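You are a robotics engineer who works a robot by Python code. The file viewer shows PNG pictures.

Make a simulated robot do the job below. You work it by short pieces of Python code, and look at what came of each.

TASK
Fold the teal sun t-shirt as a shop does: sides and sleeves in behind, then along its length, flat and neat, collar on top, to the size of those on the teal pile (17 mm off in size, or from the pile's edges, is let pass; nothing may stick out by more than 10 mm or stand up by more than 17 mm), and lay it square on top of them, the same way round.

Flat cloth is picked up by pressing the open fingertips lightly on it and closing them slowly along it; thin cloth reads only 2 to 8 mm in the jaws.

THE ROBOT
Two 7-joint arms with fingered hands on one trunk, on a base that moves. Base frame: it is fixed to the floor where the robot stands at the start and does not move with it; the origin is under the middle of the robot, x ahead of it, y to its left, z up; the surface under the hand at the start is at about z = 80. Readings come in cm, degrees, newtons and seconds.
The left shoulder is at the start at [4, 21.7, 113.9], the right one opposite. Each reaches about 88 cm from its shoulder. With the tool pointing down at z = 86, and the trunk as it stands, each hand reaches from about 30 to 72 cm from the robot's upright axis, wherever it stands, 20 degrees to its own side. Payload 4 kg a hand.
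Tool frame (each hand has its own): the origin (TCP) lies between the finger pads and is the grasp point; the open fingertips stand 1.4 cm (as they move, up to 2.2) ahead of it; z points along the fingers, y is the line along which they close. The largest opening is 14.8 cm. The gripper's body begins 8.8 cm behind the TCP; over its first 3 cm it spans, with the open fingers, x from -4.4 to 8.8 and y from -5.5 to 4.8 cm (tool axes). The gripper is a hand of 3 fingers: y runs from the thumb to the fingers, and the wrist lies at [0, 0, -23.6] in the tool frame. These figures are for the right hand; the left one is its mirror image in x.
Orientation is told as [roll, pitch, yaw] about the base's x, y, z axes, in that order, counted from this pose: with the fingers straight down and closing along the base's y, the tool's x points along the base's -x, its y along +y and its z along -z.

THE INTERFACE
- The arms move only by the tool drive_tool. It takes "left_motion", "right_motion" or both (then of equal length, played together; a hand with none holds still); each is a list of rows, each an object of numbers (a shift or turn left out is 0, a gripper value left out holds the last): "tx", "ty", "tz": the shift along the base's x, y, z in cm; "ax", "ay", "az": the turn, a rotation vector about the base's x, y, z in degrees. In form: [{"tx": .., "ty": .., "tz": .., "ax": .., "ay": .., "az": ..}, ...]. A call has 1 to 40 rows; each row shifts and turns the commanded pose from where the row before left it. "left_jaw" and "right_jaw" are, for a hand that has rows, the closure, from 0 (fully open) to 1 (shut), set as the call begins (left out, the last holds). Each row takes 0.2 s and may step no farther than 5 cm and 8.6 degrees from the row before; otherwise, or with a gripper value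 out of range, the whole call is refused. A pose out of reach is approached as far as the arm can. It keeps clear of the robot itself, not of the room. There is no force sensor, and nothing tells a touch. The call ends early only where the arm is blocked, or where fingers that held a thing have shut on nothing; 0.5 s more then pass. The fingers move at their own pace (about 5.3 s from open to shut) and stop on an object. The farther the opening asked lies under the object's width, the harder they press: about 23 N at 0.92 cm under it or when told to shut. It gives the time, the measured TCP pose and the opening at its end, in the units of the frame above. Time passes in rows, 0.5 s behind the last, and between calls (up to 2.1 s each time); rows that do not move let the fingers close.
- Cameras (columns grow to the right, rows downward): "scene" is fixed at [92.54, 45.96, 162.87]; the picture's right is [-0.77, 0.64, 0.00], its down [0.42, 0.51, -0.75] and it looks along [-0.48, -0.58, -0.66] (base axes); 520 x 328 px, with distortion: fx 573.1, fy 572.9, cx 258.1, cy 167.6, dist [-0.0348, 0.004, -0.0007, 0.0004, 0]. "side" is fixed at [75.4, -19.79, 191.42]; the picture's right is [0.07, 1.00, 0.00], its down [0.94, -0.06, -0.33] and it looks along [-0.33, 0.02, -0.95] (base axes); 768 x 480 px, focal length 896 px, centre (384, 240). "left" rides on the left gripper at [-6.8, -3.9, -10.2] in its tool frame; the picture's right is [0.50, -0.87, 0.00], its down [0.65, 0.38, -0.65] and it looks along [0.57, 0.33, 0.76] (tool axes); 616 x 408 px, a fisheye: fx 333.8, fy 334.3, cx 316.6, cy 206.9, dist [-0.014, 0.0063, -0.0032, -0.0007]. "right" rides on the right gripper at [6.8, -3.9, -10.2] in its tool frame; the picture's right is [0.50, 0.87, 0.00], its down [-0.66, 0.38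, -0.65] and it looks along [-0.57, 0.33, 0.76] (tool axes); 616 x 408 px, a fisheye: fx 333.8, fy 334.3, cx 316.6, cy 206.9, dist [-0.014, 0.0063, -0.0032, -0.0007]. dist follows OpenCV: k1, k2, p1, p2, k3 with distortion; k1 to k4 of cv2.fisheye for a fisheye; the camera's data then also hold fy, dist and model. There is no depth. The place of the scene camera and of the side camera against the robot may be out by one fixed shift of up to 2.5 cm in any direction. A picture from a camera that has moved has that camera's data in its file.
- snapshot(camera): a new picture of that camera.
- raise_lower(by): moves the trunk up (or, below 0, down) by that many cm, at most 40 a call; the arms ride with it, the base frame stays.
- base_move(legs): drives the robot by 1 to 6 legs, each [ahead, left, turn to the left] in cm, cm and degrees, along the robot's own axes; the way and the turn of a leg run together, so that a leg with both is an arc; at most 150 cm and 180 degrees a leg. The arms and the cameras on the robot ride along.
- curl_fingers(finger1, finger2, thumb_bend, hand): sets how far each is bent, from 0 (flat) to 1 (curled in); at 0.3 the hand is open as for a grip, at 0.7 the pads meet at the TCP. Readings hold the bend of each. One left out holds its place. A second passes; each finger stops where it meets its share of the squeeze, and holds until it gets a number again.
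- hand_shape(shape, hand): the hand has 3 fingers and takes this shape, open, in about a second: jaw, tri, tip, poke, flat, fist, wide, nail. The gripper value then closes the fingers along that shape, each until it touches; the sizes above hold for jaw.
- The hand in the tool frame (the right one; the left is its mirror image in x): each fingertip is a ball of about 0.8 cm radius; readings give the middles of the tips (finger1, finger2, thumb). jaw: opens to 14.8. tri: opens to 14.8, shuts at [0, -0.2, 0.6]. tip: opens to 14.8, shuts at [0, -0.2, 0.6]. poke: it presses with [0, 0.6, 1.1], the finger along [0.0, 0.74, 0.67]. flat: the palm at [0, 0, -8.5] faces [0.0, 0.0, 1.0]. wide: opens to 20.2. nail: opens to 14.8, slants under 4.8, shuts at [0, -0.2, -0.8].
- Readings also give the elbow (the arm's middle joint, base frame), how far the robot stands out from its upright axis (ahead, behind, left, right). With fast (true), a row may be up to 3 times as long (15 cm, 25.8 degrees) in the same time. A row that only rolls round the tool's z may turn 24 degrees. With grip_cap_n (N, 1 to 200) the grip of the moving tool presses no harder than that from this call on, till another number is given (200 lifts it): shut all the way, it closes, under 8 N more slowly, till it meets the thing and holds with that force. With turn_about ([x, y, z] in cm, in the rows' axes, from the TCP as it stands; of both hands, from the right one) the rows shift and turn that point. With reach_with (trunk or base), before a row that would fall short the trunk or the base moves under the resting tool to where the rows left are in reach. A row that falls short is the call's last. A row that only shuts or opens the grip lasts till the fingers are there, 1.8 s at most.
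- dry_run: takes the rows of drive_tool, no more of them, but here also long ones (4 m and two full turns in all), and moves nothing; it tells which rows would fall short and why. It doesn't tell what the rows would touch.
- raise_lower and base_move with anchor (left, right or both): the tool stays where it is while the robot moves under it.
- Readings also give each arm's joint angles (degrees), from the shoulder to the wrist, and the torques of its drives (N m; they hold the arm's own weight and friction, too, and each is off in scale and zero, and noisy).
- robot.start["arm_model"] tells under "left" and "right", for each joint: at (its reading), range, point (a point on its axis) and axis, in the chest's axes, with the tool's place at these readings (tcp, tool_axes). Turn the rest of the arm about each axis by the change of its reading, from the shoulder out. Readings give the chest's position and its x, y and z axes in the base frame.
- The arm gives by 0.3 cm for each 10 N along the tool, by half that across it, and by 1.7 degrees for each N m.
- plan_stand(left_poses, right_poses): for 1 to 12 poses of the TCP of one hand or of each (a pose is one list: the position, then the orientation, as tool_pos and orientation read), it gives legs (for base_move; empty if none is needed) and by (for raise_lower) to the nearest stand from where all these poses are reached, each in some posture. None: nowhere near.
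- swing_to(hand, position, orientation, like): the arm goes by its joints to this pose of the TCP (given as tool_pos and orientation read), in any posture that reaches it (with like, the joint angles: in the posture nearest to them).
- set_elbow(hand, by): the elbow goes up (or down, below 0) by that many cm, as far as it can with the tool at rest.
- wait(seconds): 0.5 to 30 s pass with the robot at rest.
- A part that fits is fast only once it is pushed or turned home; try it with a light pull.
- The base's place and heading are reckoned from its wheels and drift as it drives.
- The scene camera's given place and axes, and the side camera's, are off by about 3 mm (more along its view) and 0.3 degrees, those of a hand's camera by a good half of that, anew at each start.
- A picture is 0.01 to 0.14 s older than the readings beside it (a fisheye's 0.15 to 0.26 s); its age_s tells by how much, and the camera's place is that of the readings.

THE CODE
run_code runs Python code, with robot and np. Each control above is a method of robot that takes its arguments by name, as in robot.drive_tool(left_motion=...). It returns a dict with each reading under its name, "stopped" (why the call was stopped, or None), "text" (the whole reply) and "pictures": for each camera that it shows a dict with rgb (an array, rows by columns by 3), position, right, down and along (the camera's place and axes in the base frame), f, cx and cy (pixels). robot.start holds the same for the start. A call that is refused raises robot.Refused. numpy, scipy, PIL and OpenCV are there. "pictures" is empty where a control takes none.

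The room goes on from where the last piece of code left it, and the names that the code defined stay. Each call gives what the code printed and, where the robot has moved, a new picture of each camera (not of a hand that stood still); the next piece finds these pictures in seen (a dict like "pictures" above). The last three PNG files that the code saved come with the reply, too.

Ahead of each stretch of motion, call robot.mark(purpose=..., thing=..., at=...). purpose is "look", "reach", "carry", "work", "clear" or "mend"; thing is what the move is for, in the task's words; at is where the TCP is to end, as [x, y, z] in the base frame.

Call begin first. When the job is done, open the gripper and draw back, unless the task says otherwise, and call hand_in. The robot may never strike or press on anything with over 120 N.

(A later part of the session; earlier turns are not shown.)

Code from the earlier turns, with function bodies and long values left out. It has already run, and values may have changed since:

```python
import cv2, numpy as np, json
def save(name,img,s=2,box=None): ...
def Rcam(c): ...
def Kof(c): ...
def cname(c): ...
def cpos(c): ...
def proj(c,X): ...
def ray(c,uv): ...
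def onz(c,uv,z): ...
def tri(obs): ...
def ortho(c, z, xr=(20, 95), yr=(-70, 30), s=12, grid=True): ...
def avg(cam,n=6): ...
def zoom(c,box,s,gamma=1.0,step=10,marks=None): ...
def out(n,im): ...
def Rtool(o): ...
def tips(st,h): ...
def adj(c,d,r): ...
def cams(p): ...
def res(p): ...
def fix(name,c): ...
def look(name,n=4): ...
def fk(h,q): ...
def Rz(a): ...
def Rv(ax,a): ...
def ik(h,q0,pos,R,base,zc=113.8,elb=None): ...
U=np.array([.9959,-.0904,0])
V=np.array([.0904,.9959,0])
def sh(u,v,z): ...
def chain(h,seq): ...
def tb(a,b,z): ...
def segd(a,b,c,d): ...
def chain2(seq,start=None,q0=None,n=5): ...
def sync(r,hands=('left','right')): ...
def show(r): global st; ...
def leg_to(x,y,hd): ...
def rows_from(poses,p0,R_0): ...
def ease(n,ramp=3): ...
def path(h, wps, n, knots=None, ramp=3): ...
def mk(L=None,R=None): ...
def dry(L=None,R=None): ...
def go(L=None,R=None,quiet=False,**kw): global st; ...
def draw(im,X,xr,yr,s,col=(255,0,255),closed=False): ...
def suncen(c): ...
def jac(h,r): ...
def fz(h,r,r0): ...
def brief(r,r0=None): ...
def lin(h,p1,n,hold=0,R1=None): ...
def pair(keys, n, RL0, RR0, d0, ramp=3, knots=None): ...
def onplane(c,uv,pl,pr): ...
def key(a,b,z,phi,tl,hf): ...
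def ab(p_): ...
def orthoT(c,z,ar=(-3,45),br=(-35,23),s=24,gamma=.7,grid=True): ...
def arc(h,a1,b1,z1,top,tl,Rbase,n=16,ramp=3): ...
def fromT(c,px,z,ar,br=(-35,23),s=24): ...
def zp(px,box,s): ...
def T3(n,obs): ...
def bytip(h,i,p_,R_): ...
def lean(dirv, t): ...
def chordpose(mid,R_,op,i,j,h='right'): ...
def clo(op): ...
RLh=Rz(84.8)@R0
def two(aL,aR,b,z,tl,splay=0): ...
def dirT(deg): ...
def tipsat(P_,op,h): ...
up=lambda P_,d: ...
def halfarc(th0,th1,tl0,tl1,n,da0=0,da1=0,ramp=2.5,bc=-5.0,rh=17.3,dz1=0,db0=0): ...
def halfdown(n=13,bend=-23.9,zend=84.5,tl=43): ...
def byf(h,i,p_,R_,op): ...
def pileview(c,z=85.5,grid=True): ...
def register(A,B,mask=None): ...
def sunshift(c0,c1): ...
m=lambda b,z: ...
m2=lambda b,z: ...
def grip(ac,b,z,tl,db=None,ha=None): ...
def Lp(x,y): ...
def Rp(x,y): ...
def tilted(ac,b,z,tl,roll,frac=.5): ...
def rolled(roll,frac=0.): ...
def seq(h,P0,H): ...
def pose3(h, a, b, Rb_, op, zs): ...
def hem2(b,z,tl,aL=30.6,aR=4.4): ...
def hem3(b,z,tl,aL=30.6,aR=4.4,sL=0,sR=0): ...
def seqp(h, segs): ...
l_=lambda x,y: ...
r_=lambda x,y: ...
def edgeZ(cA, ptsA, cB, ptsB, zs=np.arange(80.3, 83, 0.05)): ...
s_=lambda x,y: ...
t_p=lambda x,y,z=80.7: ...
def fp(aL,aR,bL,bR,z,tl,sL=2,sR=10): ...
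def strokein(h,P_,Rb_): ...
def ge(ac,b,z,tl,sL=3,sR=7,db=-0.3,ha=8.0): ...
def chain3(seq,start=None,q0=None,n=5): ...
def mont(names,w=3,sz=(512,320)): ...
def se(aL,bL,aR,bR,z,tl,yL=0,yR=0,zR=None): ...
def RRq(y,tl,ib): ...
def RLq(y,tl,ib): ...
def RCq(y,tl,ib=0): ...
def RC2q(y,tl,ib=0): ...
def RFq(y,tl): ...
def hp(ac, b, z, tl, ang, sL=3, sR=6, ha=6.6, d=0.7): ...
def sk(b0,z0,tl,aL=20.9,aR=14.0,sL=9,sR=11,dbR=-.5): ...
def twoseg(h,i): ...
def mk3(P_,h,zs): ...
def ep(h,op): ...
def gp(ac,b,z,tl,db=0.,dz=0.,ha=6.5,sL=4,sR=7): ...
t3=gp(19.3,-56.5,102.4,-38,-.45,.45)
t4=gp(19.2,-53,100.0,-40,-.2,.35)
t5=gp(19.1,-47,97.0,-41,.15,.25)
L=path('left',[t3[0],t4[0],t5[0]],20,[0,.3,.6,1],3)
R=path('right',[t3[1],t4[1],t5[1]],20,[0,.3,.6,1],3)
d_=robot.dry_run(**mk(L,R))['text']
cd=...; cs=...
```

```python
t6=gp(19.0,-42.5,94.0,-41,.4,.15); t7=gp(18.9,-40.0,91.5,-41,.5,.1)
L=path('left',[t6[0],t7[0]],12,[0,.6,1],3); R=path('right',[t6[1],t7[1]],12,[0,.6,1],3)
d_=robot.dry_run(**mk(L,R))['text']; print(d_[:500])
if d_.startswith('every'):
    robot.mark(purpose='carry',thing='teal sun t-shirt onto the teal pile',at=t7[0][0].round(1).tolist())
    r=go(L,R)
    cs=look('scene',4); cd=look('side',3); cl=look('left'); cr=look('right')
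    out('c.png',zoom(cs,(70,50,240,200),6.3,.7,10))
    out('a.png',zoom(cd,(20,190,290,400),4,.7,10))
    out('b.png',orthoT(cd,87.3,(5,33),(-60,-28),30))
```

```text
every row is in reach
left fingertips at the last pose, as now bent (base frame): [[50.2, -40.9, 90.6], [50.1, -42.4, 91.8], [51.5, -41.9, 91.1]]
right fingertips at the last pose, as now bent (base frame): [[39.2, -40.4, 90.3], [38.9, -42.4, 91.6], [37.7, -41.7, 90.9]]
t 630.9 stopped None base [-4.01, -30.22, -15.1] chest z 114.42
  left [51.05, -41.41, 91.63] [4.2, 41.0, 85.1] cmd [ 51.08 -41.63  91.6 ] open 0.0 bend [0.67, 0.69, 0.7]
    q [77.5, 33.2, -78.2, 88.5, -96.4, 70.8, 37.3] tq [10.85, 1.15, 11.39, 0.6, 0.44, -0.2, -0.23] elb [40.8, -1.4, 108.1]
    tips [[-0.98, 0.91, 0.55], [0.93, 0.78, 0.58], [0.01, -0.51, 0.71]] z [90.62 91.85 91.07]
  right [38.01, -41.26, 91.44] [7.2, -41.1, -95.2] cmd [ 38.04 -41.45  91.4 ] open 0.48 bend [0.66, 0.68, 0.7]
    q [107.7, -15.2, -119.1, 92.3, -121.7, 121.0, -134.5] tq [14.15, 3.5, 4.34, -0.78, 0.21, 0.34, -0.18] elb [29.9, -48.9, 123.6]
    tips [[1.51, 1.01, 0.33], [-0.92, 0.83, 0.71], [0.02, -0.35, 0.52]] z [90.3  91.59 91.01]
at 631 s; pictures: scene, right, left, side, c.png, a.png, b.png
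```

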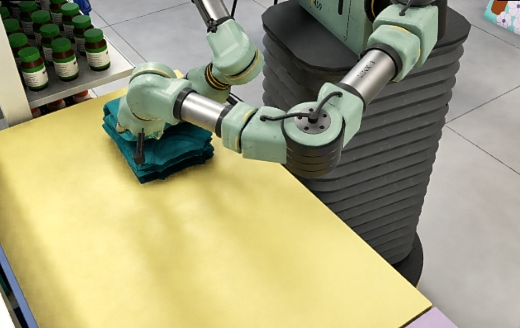

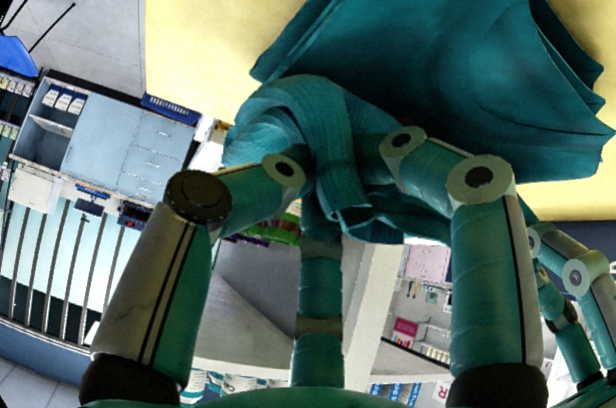

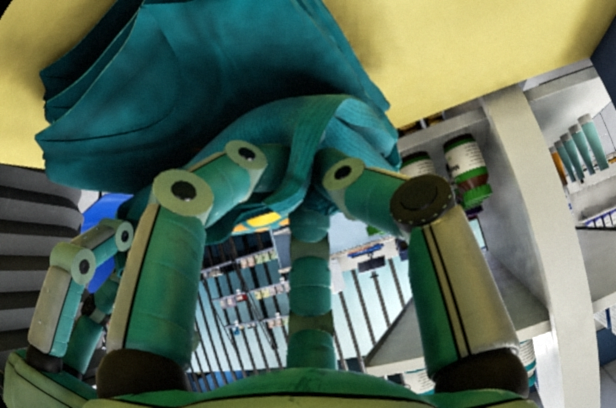

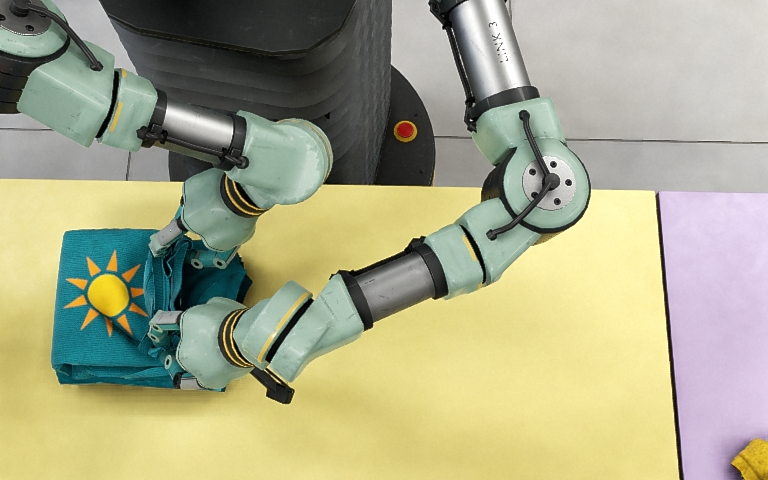

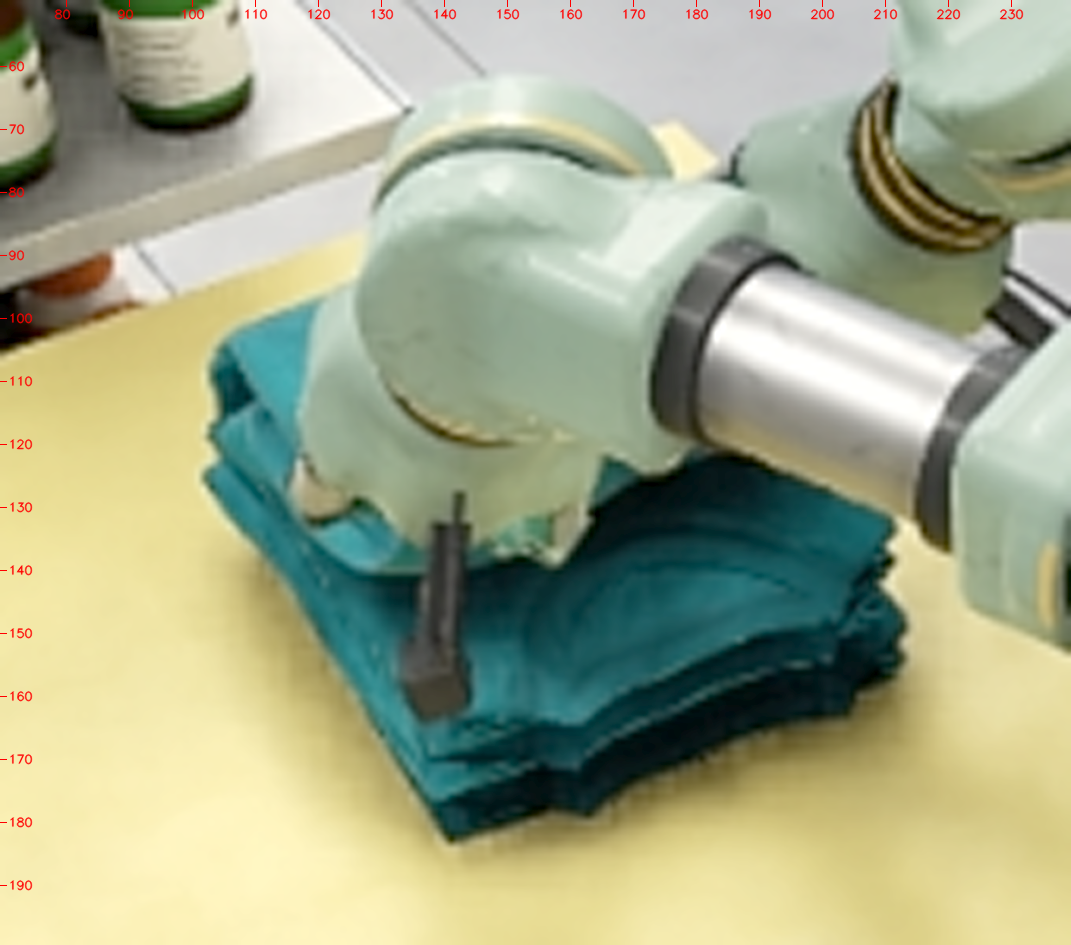

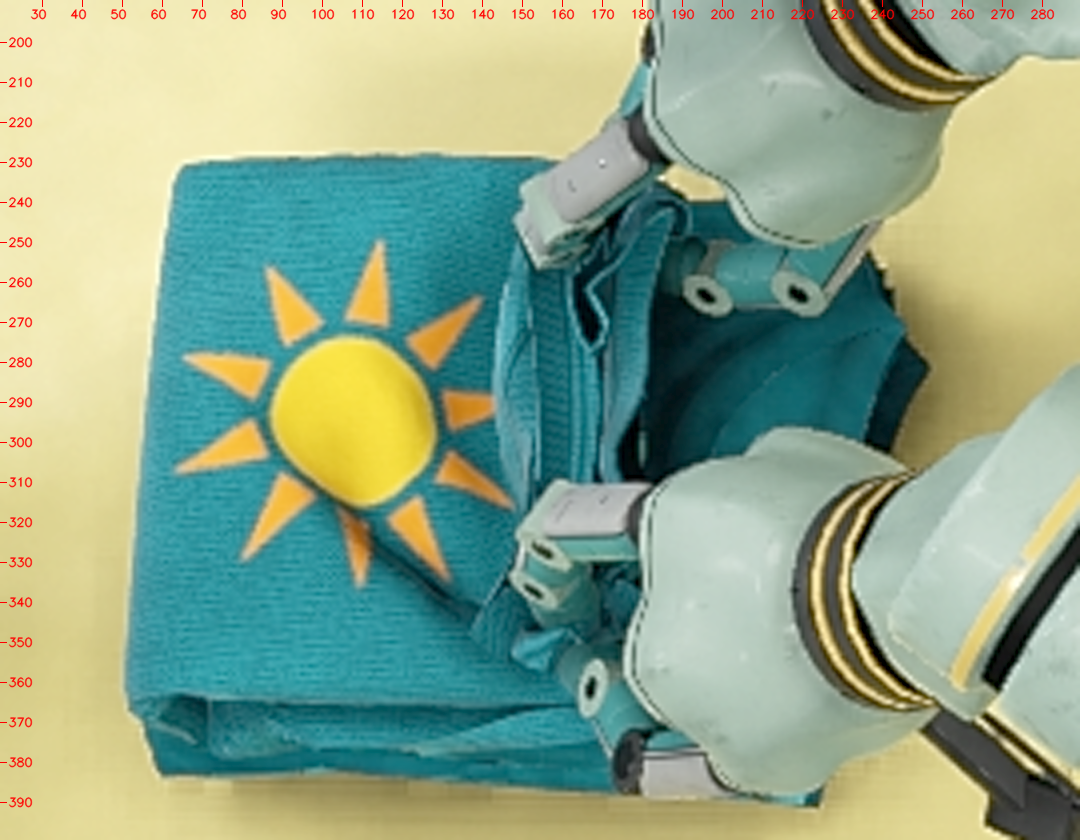

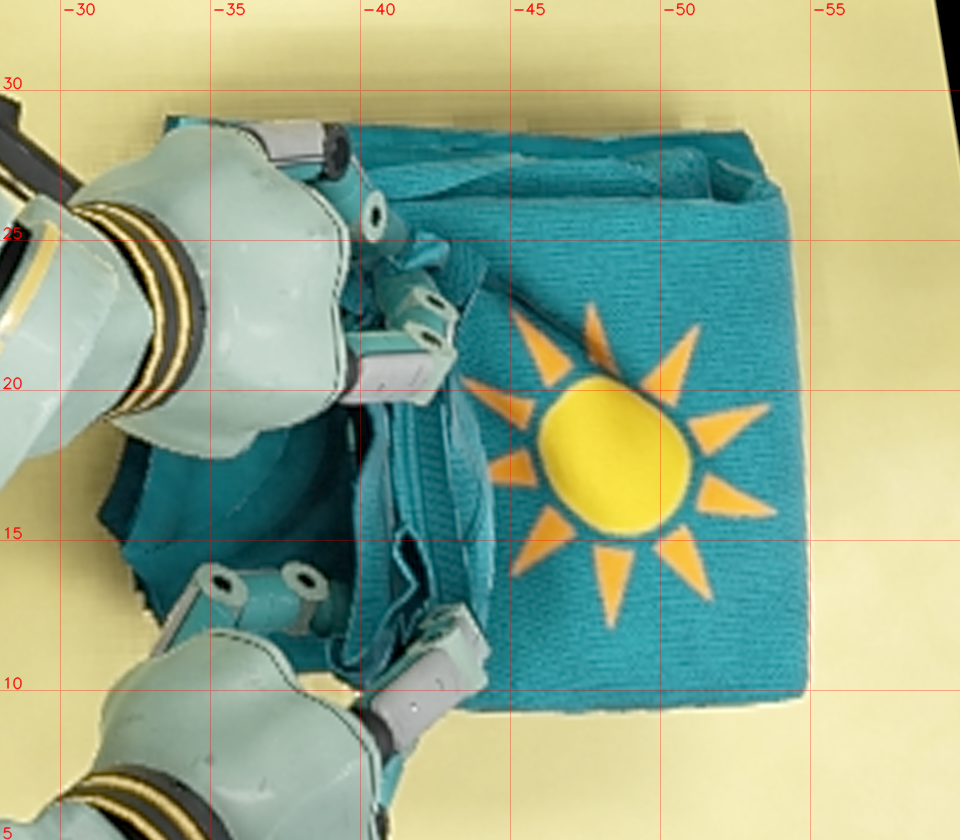

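```python
t8=gp(19.1,-39.3,90.6,-42,.45,.05)
robot.mark(purpose='carry',thing='teal sun t-shirt onto the teal pile',at=t8[0][0].round(1).tolist())
L=path('left',[t8[0]],4,None,1.5); R=path('right',[t8[1]],4,None,1.5)
d_=robot.dry_run(**mk(L,R))['text']; print(d_[:200])
r=go(L,R,quiet=True)
o1=gp(19.1,-38.6,91.4,-40,.45,.05,ha=6.7); o2=gp(19.1,-38.6,94.6,-22,.3,0,ha=6.8)
for o_,op_ in((o1,3.0),(o2,5.0)): print(tipsat(o_[0],op_,'left').round(1).tolist(),tipsat(o_[1],op_,'right').round(1).tolist())
L=path('left',[o1[0],o2[0]],13,[0,.45,1],2); R=path('right',[o1[1],o2[1]],13,[0,.45,1],2)
d_=robot.dry_run(**mk(L,R))['text']; print(d_[:500])
if d_.startswith('every'):
    robot.mark(purpose='clear',thing='teal sun t-shirt: shoulders',at=o2[0][0].round(1).tolist())
    r=go(L,R,left_jaw=clo(5.0),right_jaw=clo(5.0))
    cs=look('scene',4); cd=look('side',3); cl=look('left'); cr=look('right')
    out('c.png',zoom(cs,(70,50,240,200),6.3,.7,10))
    out('a.png',zoom(cd,(20,190,290,400),4,.7,10))
    out('b.png',np.vstack([zoom(cl,(100,0,500,260),2.7,.6,20),zoom(cr,(130,0,530,260),2.7,.6,20)]))
```

```text
every row is in reach
left fingertips at the last pose, as now bent (base frame): [[50.4, -40.3, 89.6], [50.4, -41.7, 90.9], [51.7, -41.3, 90.1]]
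right fingertips at the last pose, as now bent (base f
[[24.6, -37.0, 89.8], [24.6, -40.0, 92.3], [28.1, -38.6, 90.9]] [[13.6, -37.8, 89.7], [13.6, -40.9, 92.3], [10.2, -39.6, 90.7]]
[[24.2, -35.8, 93.1], [24.2, -41.1, 95.2], [29.1, -38.6, 93.8]] [[14.0, -36.4, 93.2], [14.0, -41.7, 95.3], [9.1, -39.3, 93.7]]
every row is in reach
left fingertips at the last pose, as now bent (base frame): [[50.8, -39.4, 93.7], [50.7, -41.2, 94.5], [52.1, -40.6, 93.9]]
right fingertips at the last pose, as now bent (base frame): [[39.2, -38.4, 93.9], [38.9, -40.8, 94.4], [37.7, -39.9, 94.0]]
t 635.4 stopped None base [-4.01, -30.22, -15.1] chest z 114.31
  left [51.69, -40.29, 94.64] [4.0, 22.1, 84.9] cmd [ 51.68 -40.48  94.6 ] open 5.03 bend [0.56, 0.56, 0.57]
    q [91.7, 26.3, -88.4, 83.3, -102.1, 87.7, 39.1] tq [11.76, -0.61, 10.76, -0.53, 0.33, 0.0, -0.14] elb [42.2, -6.0, 115.5]
    tips [[-3.0, 1.74, 0.54], [2.91, 1.67, 0.49], [-0.03, -3.29, 0.58]] z [93.12 95.39 93.88]
  right [38.06, -39.74, 94.59] [7.1, -22.0, -95.1] cmd [ 38.08 -39.85  94.6 ] open 4.96 bend [0.56, 0.57, 0.57]
    q [107.4, -2.4, -105.2, 100.8, -120.9, 114.6, -129.7] tq [14.46, 2.3, 5.89, -0.63, 0.1, 0.04, -0.26] elb [29.4, -56.7, 124.5]
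    tips [[2.9, 1.68, 0.62], [-2.9, 1.6, 0.6], [-0.09, -3.28, 0.6]] z [93.13 95.31 93.7 ]
at 636 s; pictures: scene, right, left, side, c.png, a.png, b.png
```

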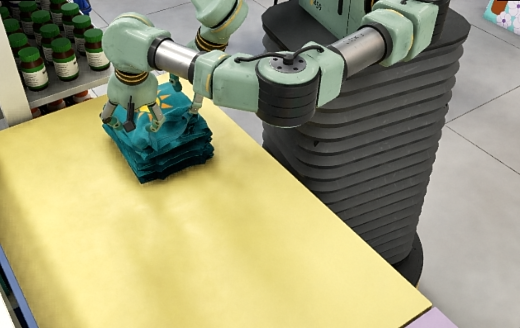

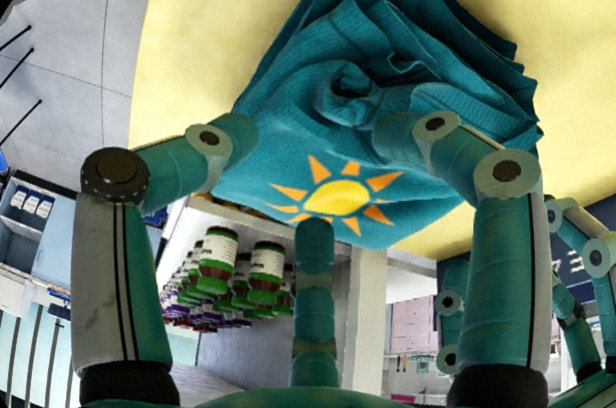

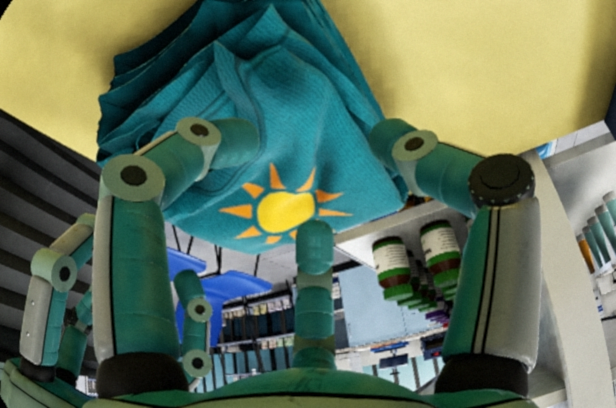

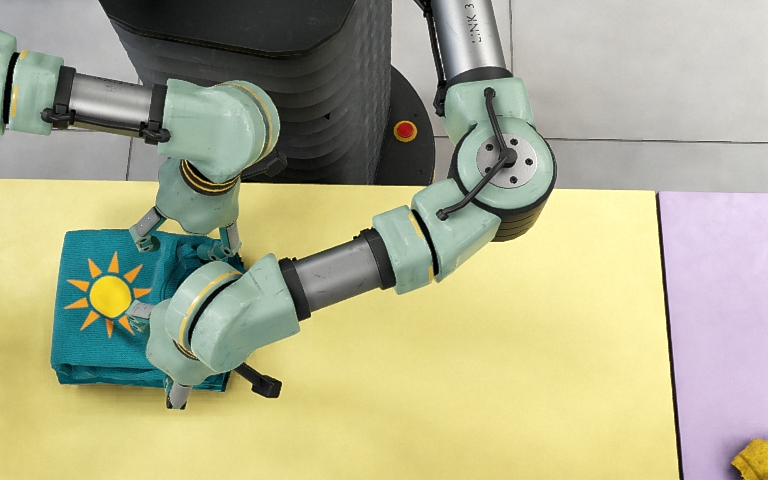

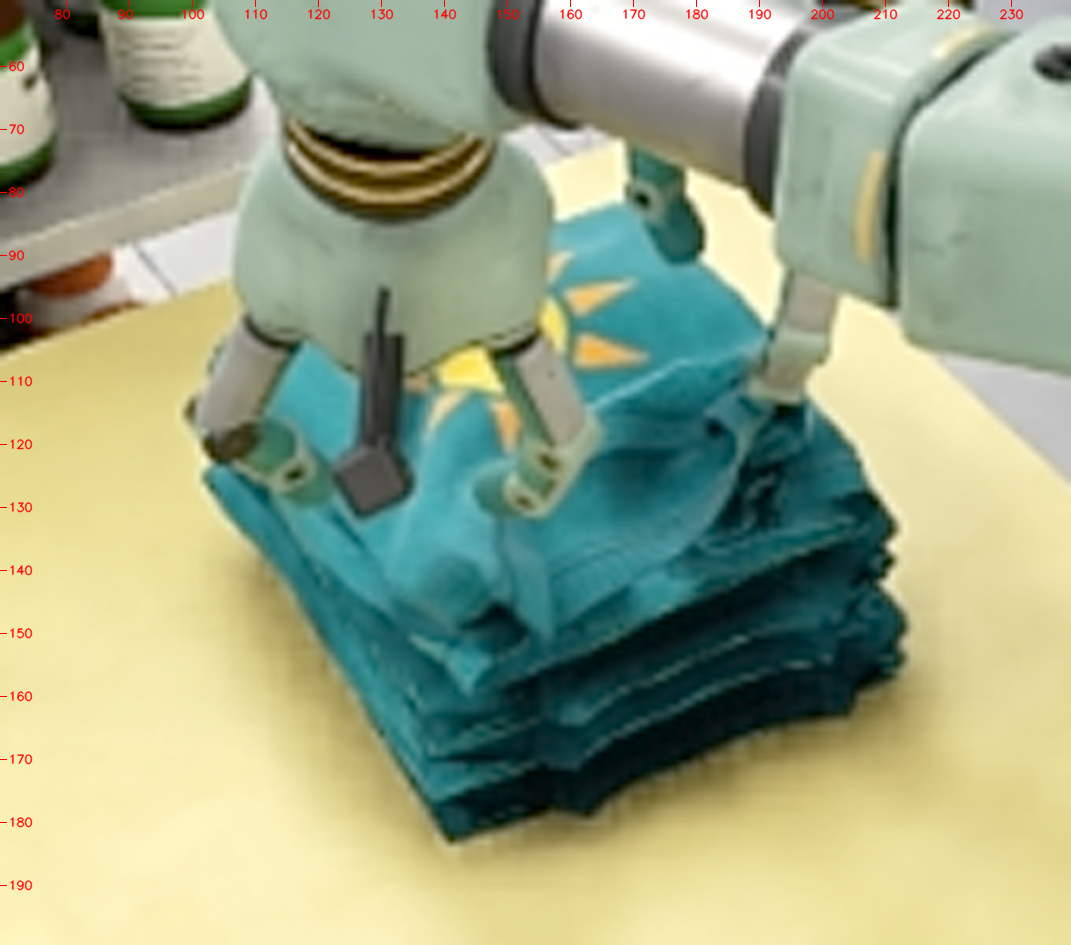

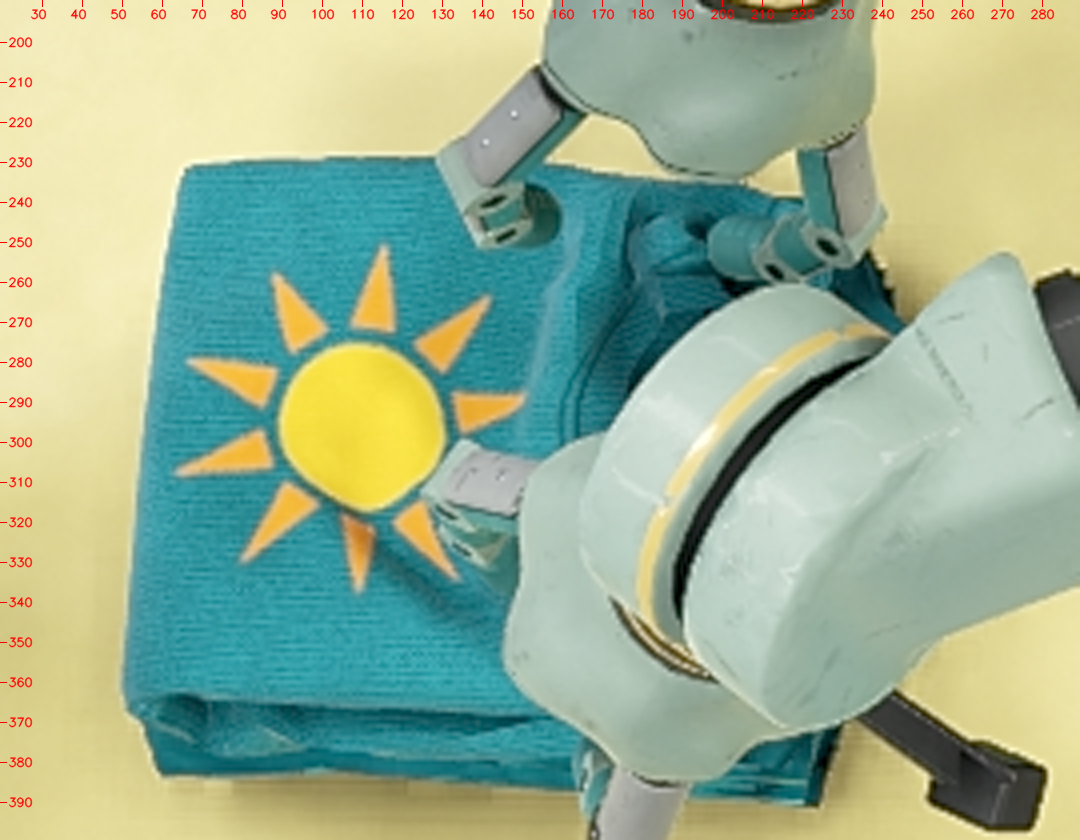

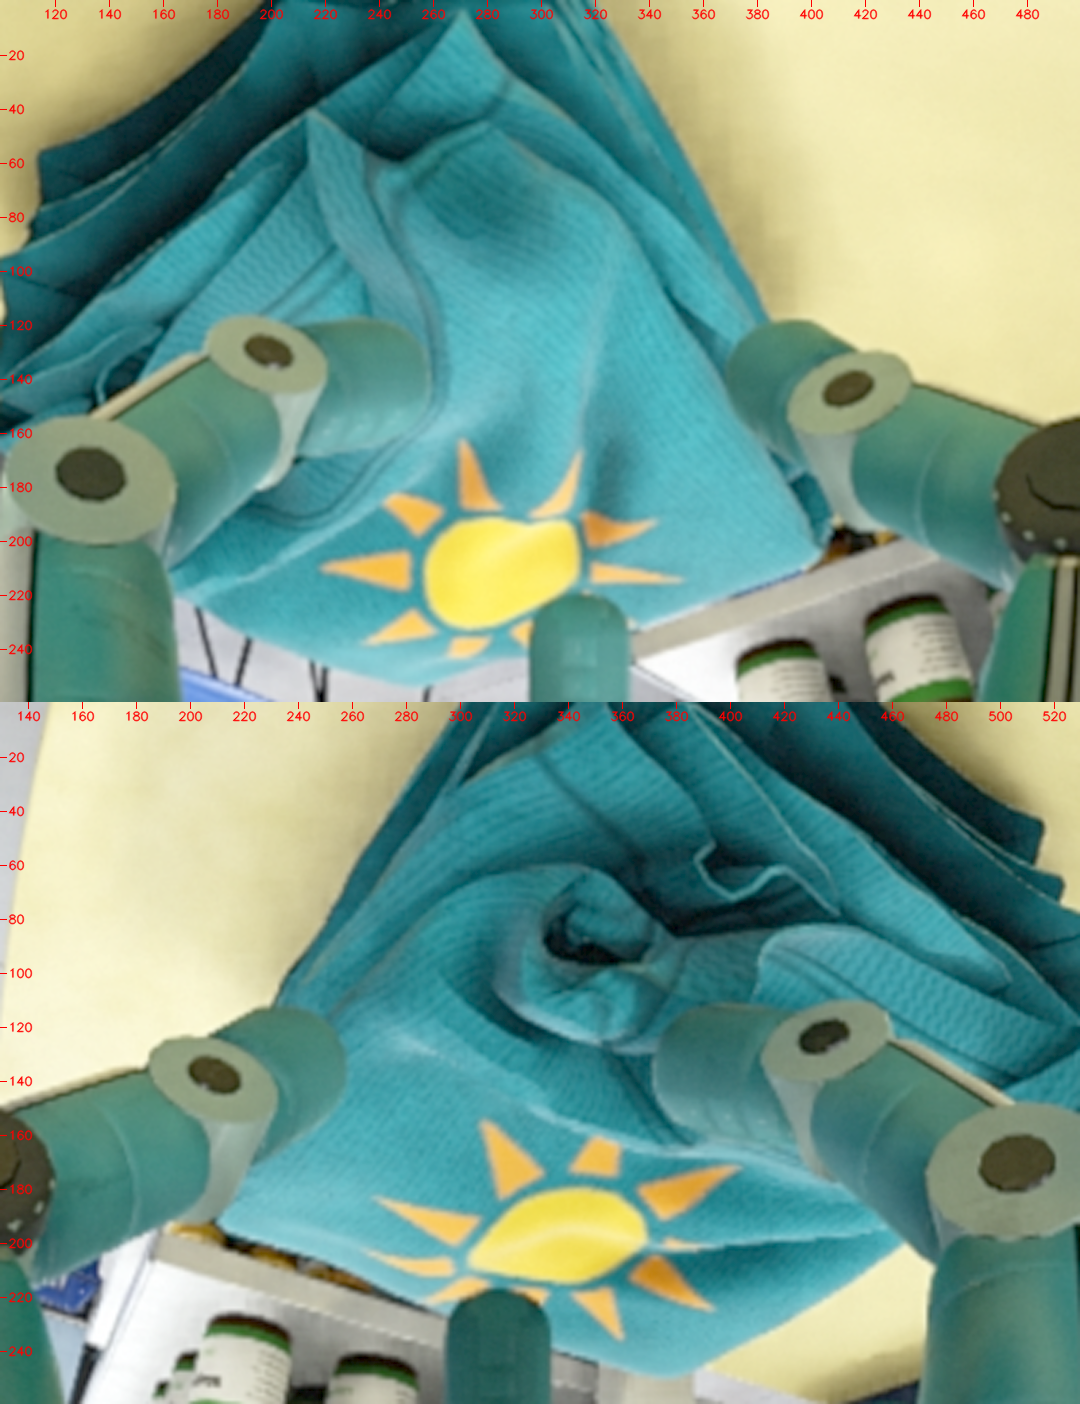

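```python
cr_a=cr; cl_a=cl; cs_a=cs
q1=(tb(27,-33,99),lean(V,-14)@lean(-U,4)@RLh); q2=(tb(27,-25,101),lean(V,-20)@lean(-U,4)@RLh)
L=path('left',[q1,q2],12,[0,.5,1],2.5)
d_=robot.dry_run(**mk(L,None))['text']; print(d_[:300])
if d_.startswith('every'):
    robot.mark(purpose='clear',thing='teal sun t-shirt',at=q2[0].round(1).tolist())
    r=go(L)
    cs=look('scene',8); cd=look('side',6); cl=look('left'); cr=look('right',6)
    out('c.png',zoom(cs,(90,70,230,195),8,.65,10))
    out('a.png',zoom(cd,(40,210,270,400),5,.65,10))
    out('b.png',np.vstack([zoom(cl,(100,0,500,260),2.7,.6,20),zoom(cr,(270,0,470,170),5.4,.6,20)]))
```

```text
every row is in reach
left fingertips at the last pose, as now bent (base frame): [[52.5, -24.4, 99.6], [52.0, -29.8, 101.6], [57.2, -27.7, 100.2]]
t 638.8 stopped None base [-4.01, -30.22, -15.1] chest z 114.31
  left [53.97, -27.12, 101.04] [3.7, 20.1, 84.8] cmd [ 53.98 -27.34 101.  ] open 5.03 bend [0.56, 0.56, 0.57]
    q [100.8, 41.1, -90.9, 86.1, -98.2, 98.7, 24.3] tq [10.85, -1.16, 11.14, -1.29, 0.48, 0.07, -0.24] elb [39.4, 3.3, 119.9]
    tips [[-3.0, 1.74, 0.54], [2.91, 1.67, 0.49], [-0.03, -3.29, 0.58]] z [ 99.61 101.68 100.29]
  right [38.05, -39.7, 94.58] [7.1, -22.1, -95.1] cmd [ 38.08 -39.85  94.6 ] open 4.96 bend [0.56, 0.57, 0.57]
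    q [107.4, -2.3, -105.2, 100.8, -120.9, 114.5, -129.7] tq [14.97, 2.31, 5.61, -0.64, 0.05, 0.13, -0.26] elb [29.4, -56.8, 124.5]
    tips [[2.9, 1.68, 0.62], [-2.9, 1.6, 0.6], [-0.09, -3.28, 0.6]] z [93.11 95.3  93.69]
at 639 s; pictures: scene, left, side, c.png, a.png, b.png
```

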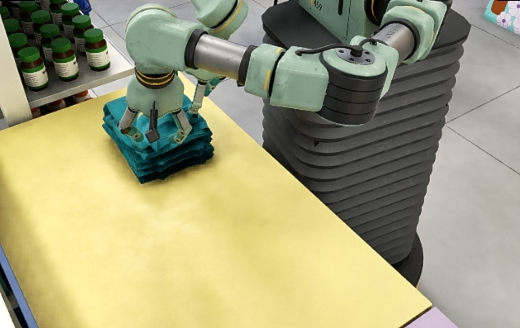

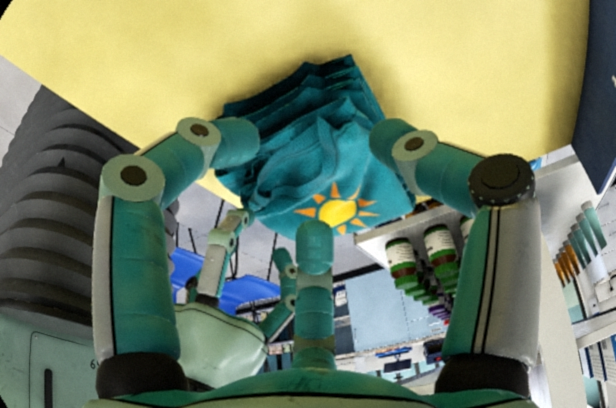

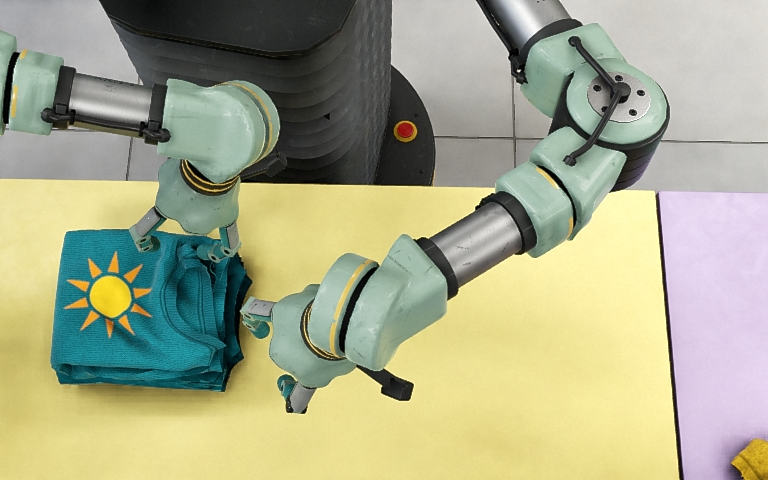

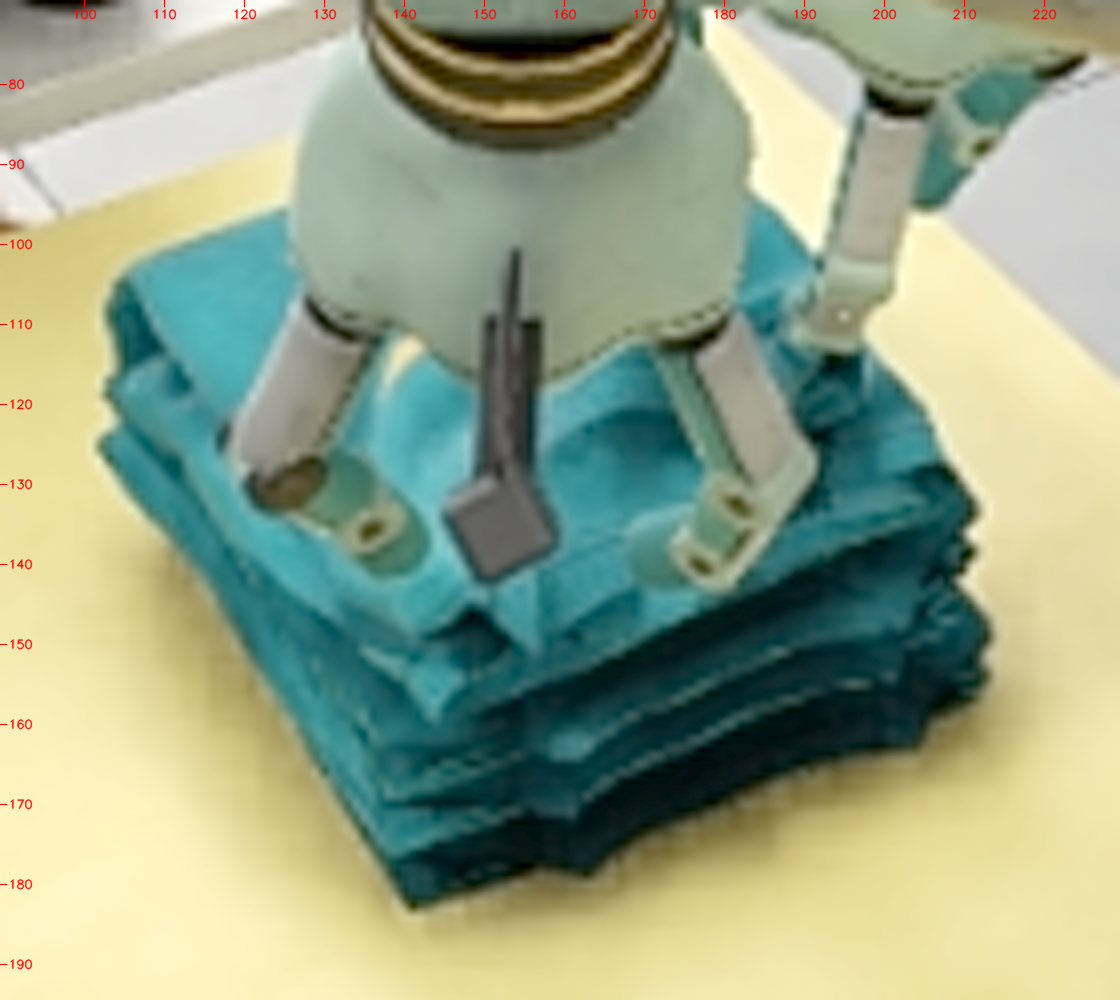

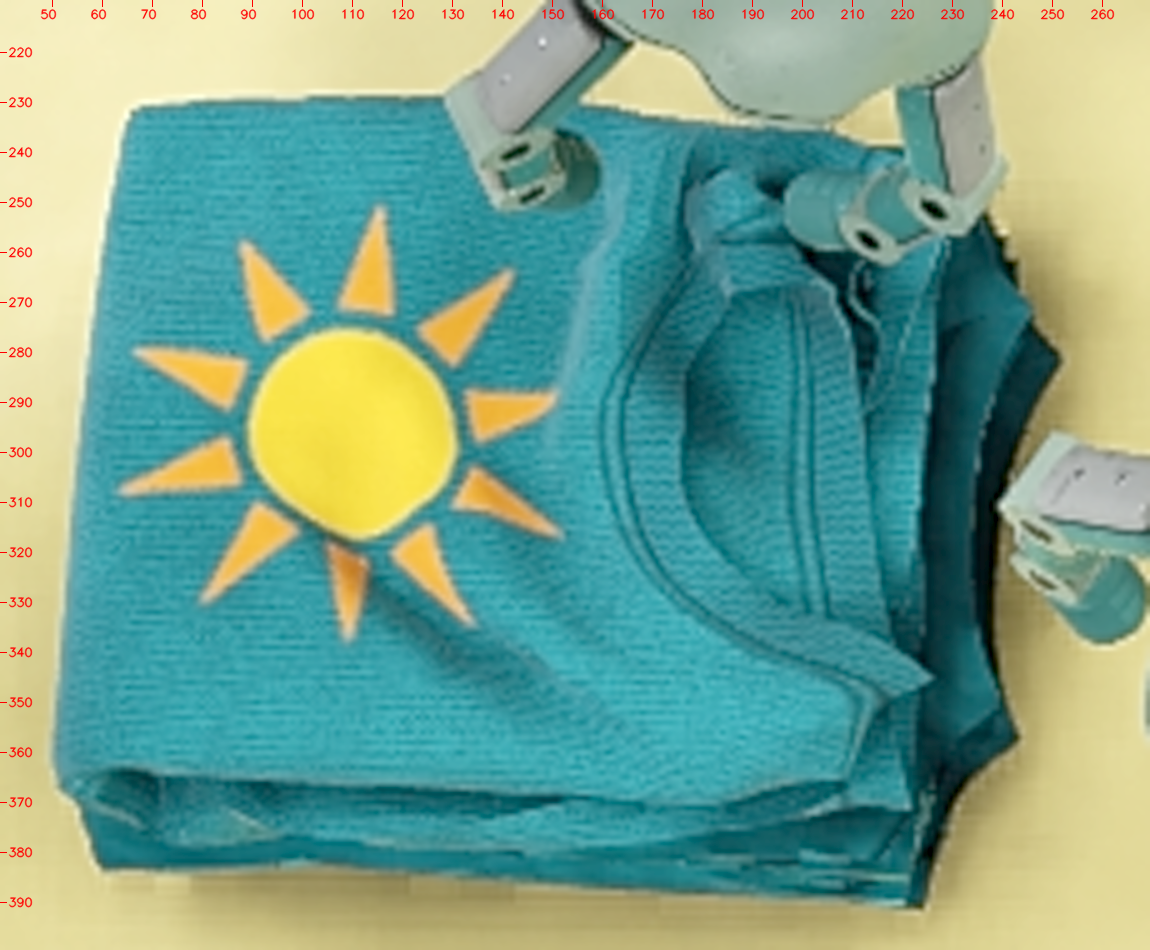

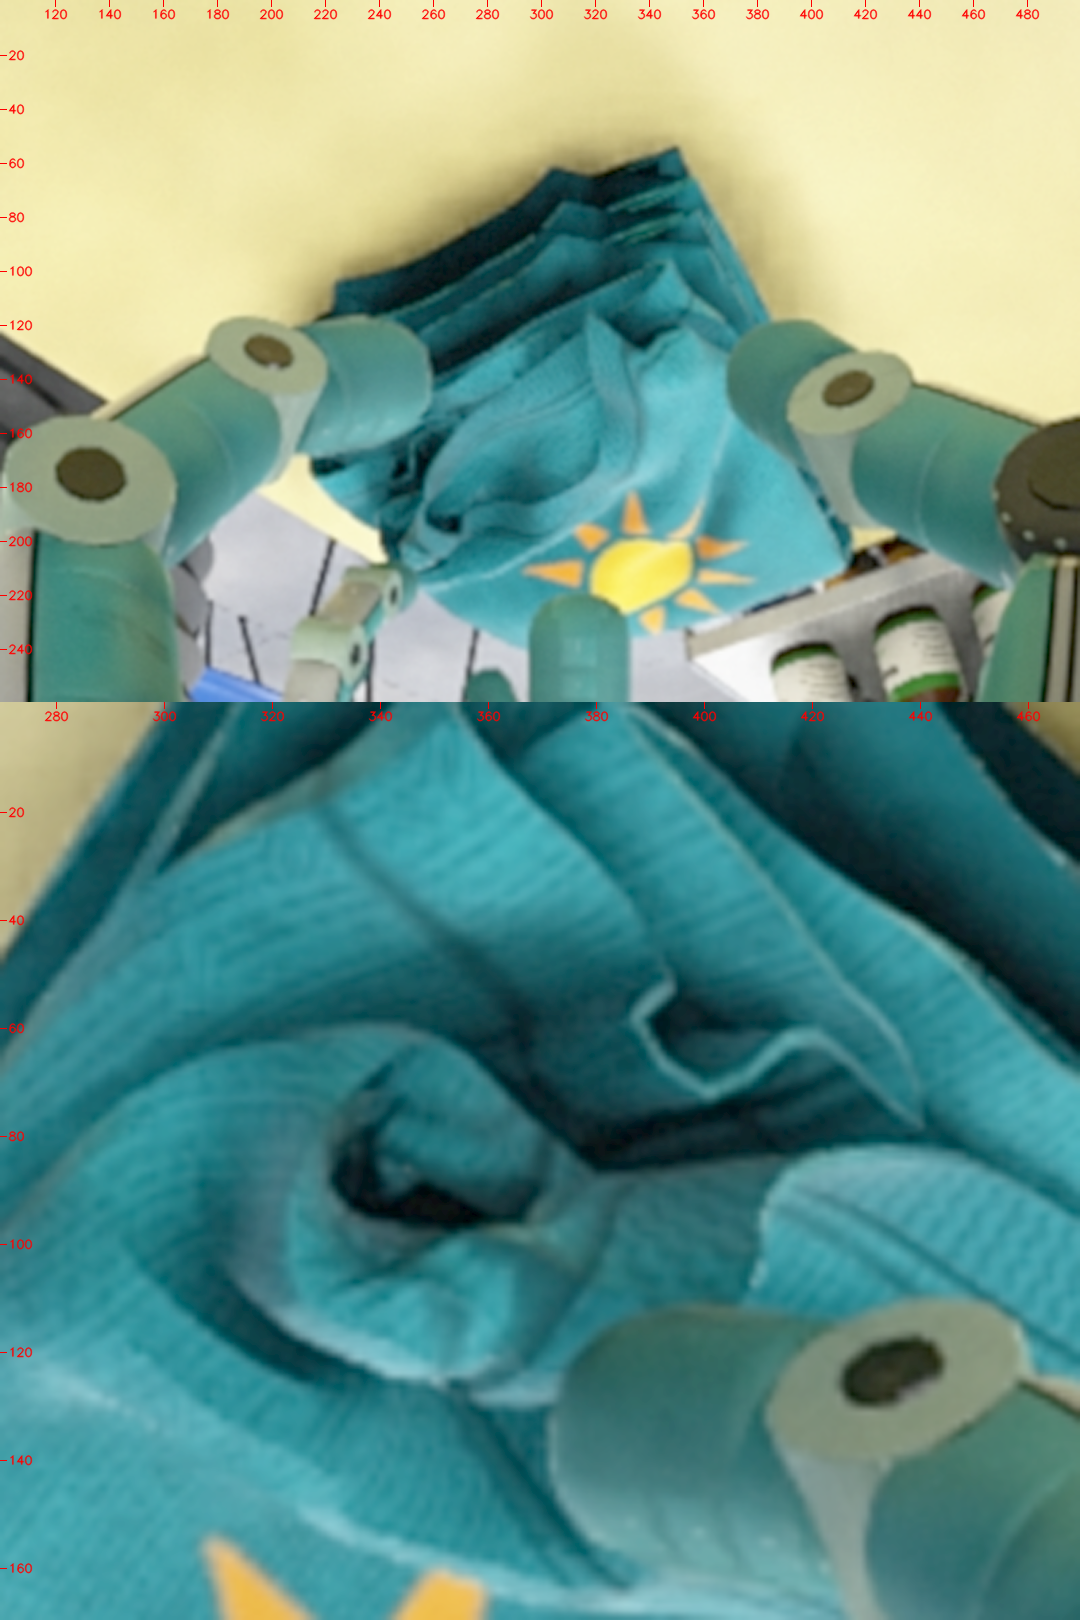

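```python
T3('far neck tip',[(cd,(226,345)),(cl,(318,115)),(cs,(156,151)),(cl_a,(216,39))])
T3('far sh corner',[(cd,(208,365)),(cl_a,(281,45)),(cl,(352,122))])
T3('hem far corner',[(cd,(222,371)),(cl,(346,96)),(cs,(144,160)),(cl_a,(270,3))])
rays={'r1':[(cd,(115.5,250.5)),(cr,(309,155)),(cs_a,(173,106))],
      'r2':[(cd,(88,257.5)),(cr,(268,183)),(cs_a,(171,93.5))],
      'r3':[(cd,(142.5,263)),(cl_a,(218,210))],
      'r4':[(cd,(152,317)),(cl_a,(270,161)),(cl,(334,181))],
      'r5':[(cd,(134.5,335)),(cl_a,(315,165)),(cl,(360,186))],
      'r6':[(cd,(109,338.5)),(cl_a,(345,192)),(cl,(377,201))],
      'r7':[(cd,(79.5,330.5)),(cl_a,(353,214.5)),(cl,(379,214.5)),(cr,(361,235.5))],
      'r8':[(cd,(151.5,289.5)),(cl_a,(241,183)),(cr,(405,171))]}
for k_,v_ in rays.items(): T3(k_,v_)
T3('curl top',[(cd,(184,244)),(cr,(345,110)),(cs_a,(188,112))])
T3('curl front corner',[(cd,(186,268)),(cl,(270,193))])
T3('fold far top',[(cd,(62,362.5)),(cs,(106,105)),(cl_a,(403,206))])
T3('fold near top',[(cd,(66,231)),(cs_a,(168,81.5)),(cr,(211,192))])
out('a.png',orthoT(cd,88,(5,33),(-60,-28),30))
```

```text
far neck tip [ 23.91 -33.8   88.01] [0.19, 0.04, 0.05, 0.2]
far sh corner [ 26.36 -35.43  88.99] [0.08, 0.17, 0.16]
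hem far corner [ 26.63 -34.28  86.71] [0.17, 0.14, 0.17, 0.23]
r1 [ 13.8  -46.35  88.3 ] [1.85, 1.6, 0.69]
r2 [ 13.24 -50.03  88.72] [1.0, 0.83, 1.31]
r3 [ 14.42 -44.3   89.24] [0.16, 0.16]
r4 [ 20.88 -42.5   88.85] [0.06, 0.08, 0.04]
r5 [ 23.17 -44.12  89.48] [0.01, 0.17, 0.17]
r6 [ 23.9  -46.7   90.53] [0.03, 0.11, 0.08]
r7 [ 22.96 -50.19  90.41] [0.06, 0.14, 0.14, 0.23]
r8 [ 18.8  -41.7   90.14] [1.19, 0.35, 1.05]
curl top [ 12.99 -38.79  90.44] [0.81, 0.52, 0.42]
curl front corner [ 15.07 -38.84  89.78] [0.09, 0.09]
fold far top [ 26.74 -51.71  90.35] [0.06, 0.26, 0.21]
fold near top [ 10.44 -54.    88.82] [0.14, 0.03, 0.16]
at 639 s; pictures: a.png
```

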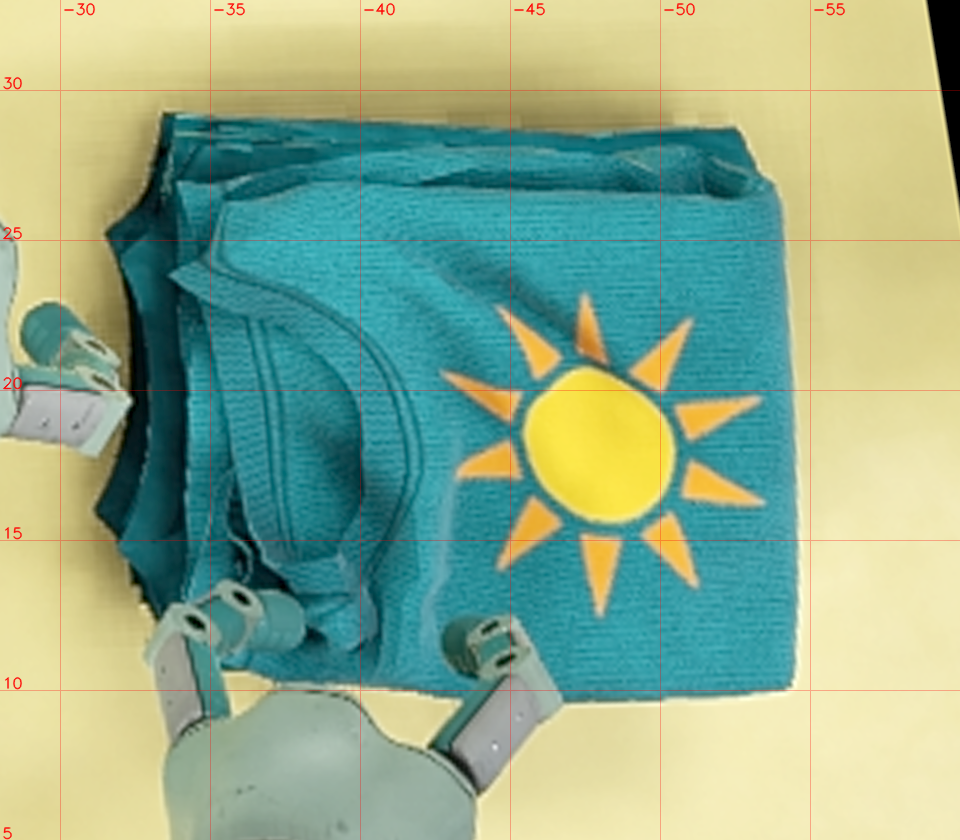

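```python
sd={'A':(115.5,250.5),'B':(88,257.5),'C':(66.5,280),'D':(63,307.5),'E':(79.5,330.5),'F':(109,338.5),'G':(134.5,335),'H':(152,317),'I':(151.5,289.5),'J':(142.5,263)}
rr={'J':(309,155),'H':(405,171),'F':(394,224),'E':(361,235.5),'C':(290,222),'B':(265,202),'A':(268,183)}
for k_ in rr: T3(k_,[(cd,sd[k_]),(cr,rr[k_])])
T3('A',[(cd,sd['A']),(cl_a,(234,238))]); T3('A',[(cd,sd['A']),(cs_a,(171,93.5))]); T3('J',[(cd,sd['J']),(cs_a,(173,106))])
T3('curl top',[(cd,(180,250)),(cr,(355,124))])
T3('curl corner',[(cd,(191,245)),(cr,(343,66))])
T3('hem pleat',[(cd,(210,267)),(cr,(401,72.5))])
T3('back collar',[(cd,(198,268)),(cr,(413,88))])
out('a.png',zoom(cs_a,(90,70,230,195),8,.65,10))
out('b.png',zoom(cd,(150,220,260,310),10,.6,10))
out('c.png',zoom(cl,(210,120,330,240),9,.6,10))
```

```text
J [ 14.36 -44.14  89.13] [0.11, 0.11]
H [ 20.8  -42.45  88.51] [0.12, 0.12]
F [ 23.79 -46.81  90.04] [0.04, 0.04]
E [ 23.01 -50.23  90.21] [0.11, 0.11]
C [ 17.11 -52.5   90.03] [0.31, 0.31]
B [ 14.13 -50.46  89.93] [0.17, 0.17]
A [ 13.15 -47.29  90.09] [0.08, 0.08]
A [ 13.26 -47.39  90.26] [0.17, 0.17]
A [ 13.09 -47.28  90.24] [0.04, 0.04]
J [ 14.29 -44.23  89.13] [0.01, 0.01]
curl top [ 13.56 -38.91  90.99] [0.62, 0.62]
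curl corner [ 12.16 -38.1   88.69] [0.71, 0.71]
hem pleat [ 14.6  -36.02  88.92] [0.12, 0.12]
back collar [ 15.2  -36.71  89.5 ] [0.76, 0.76]
at 639 s; pictures: a.png, b.png, c.png
```

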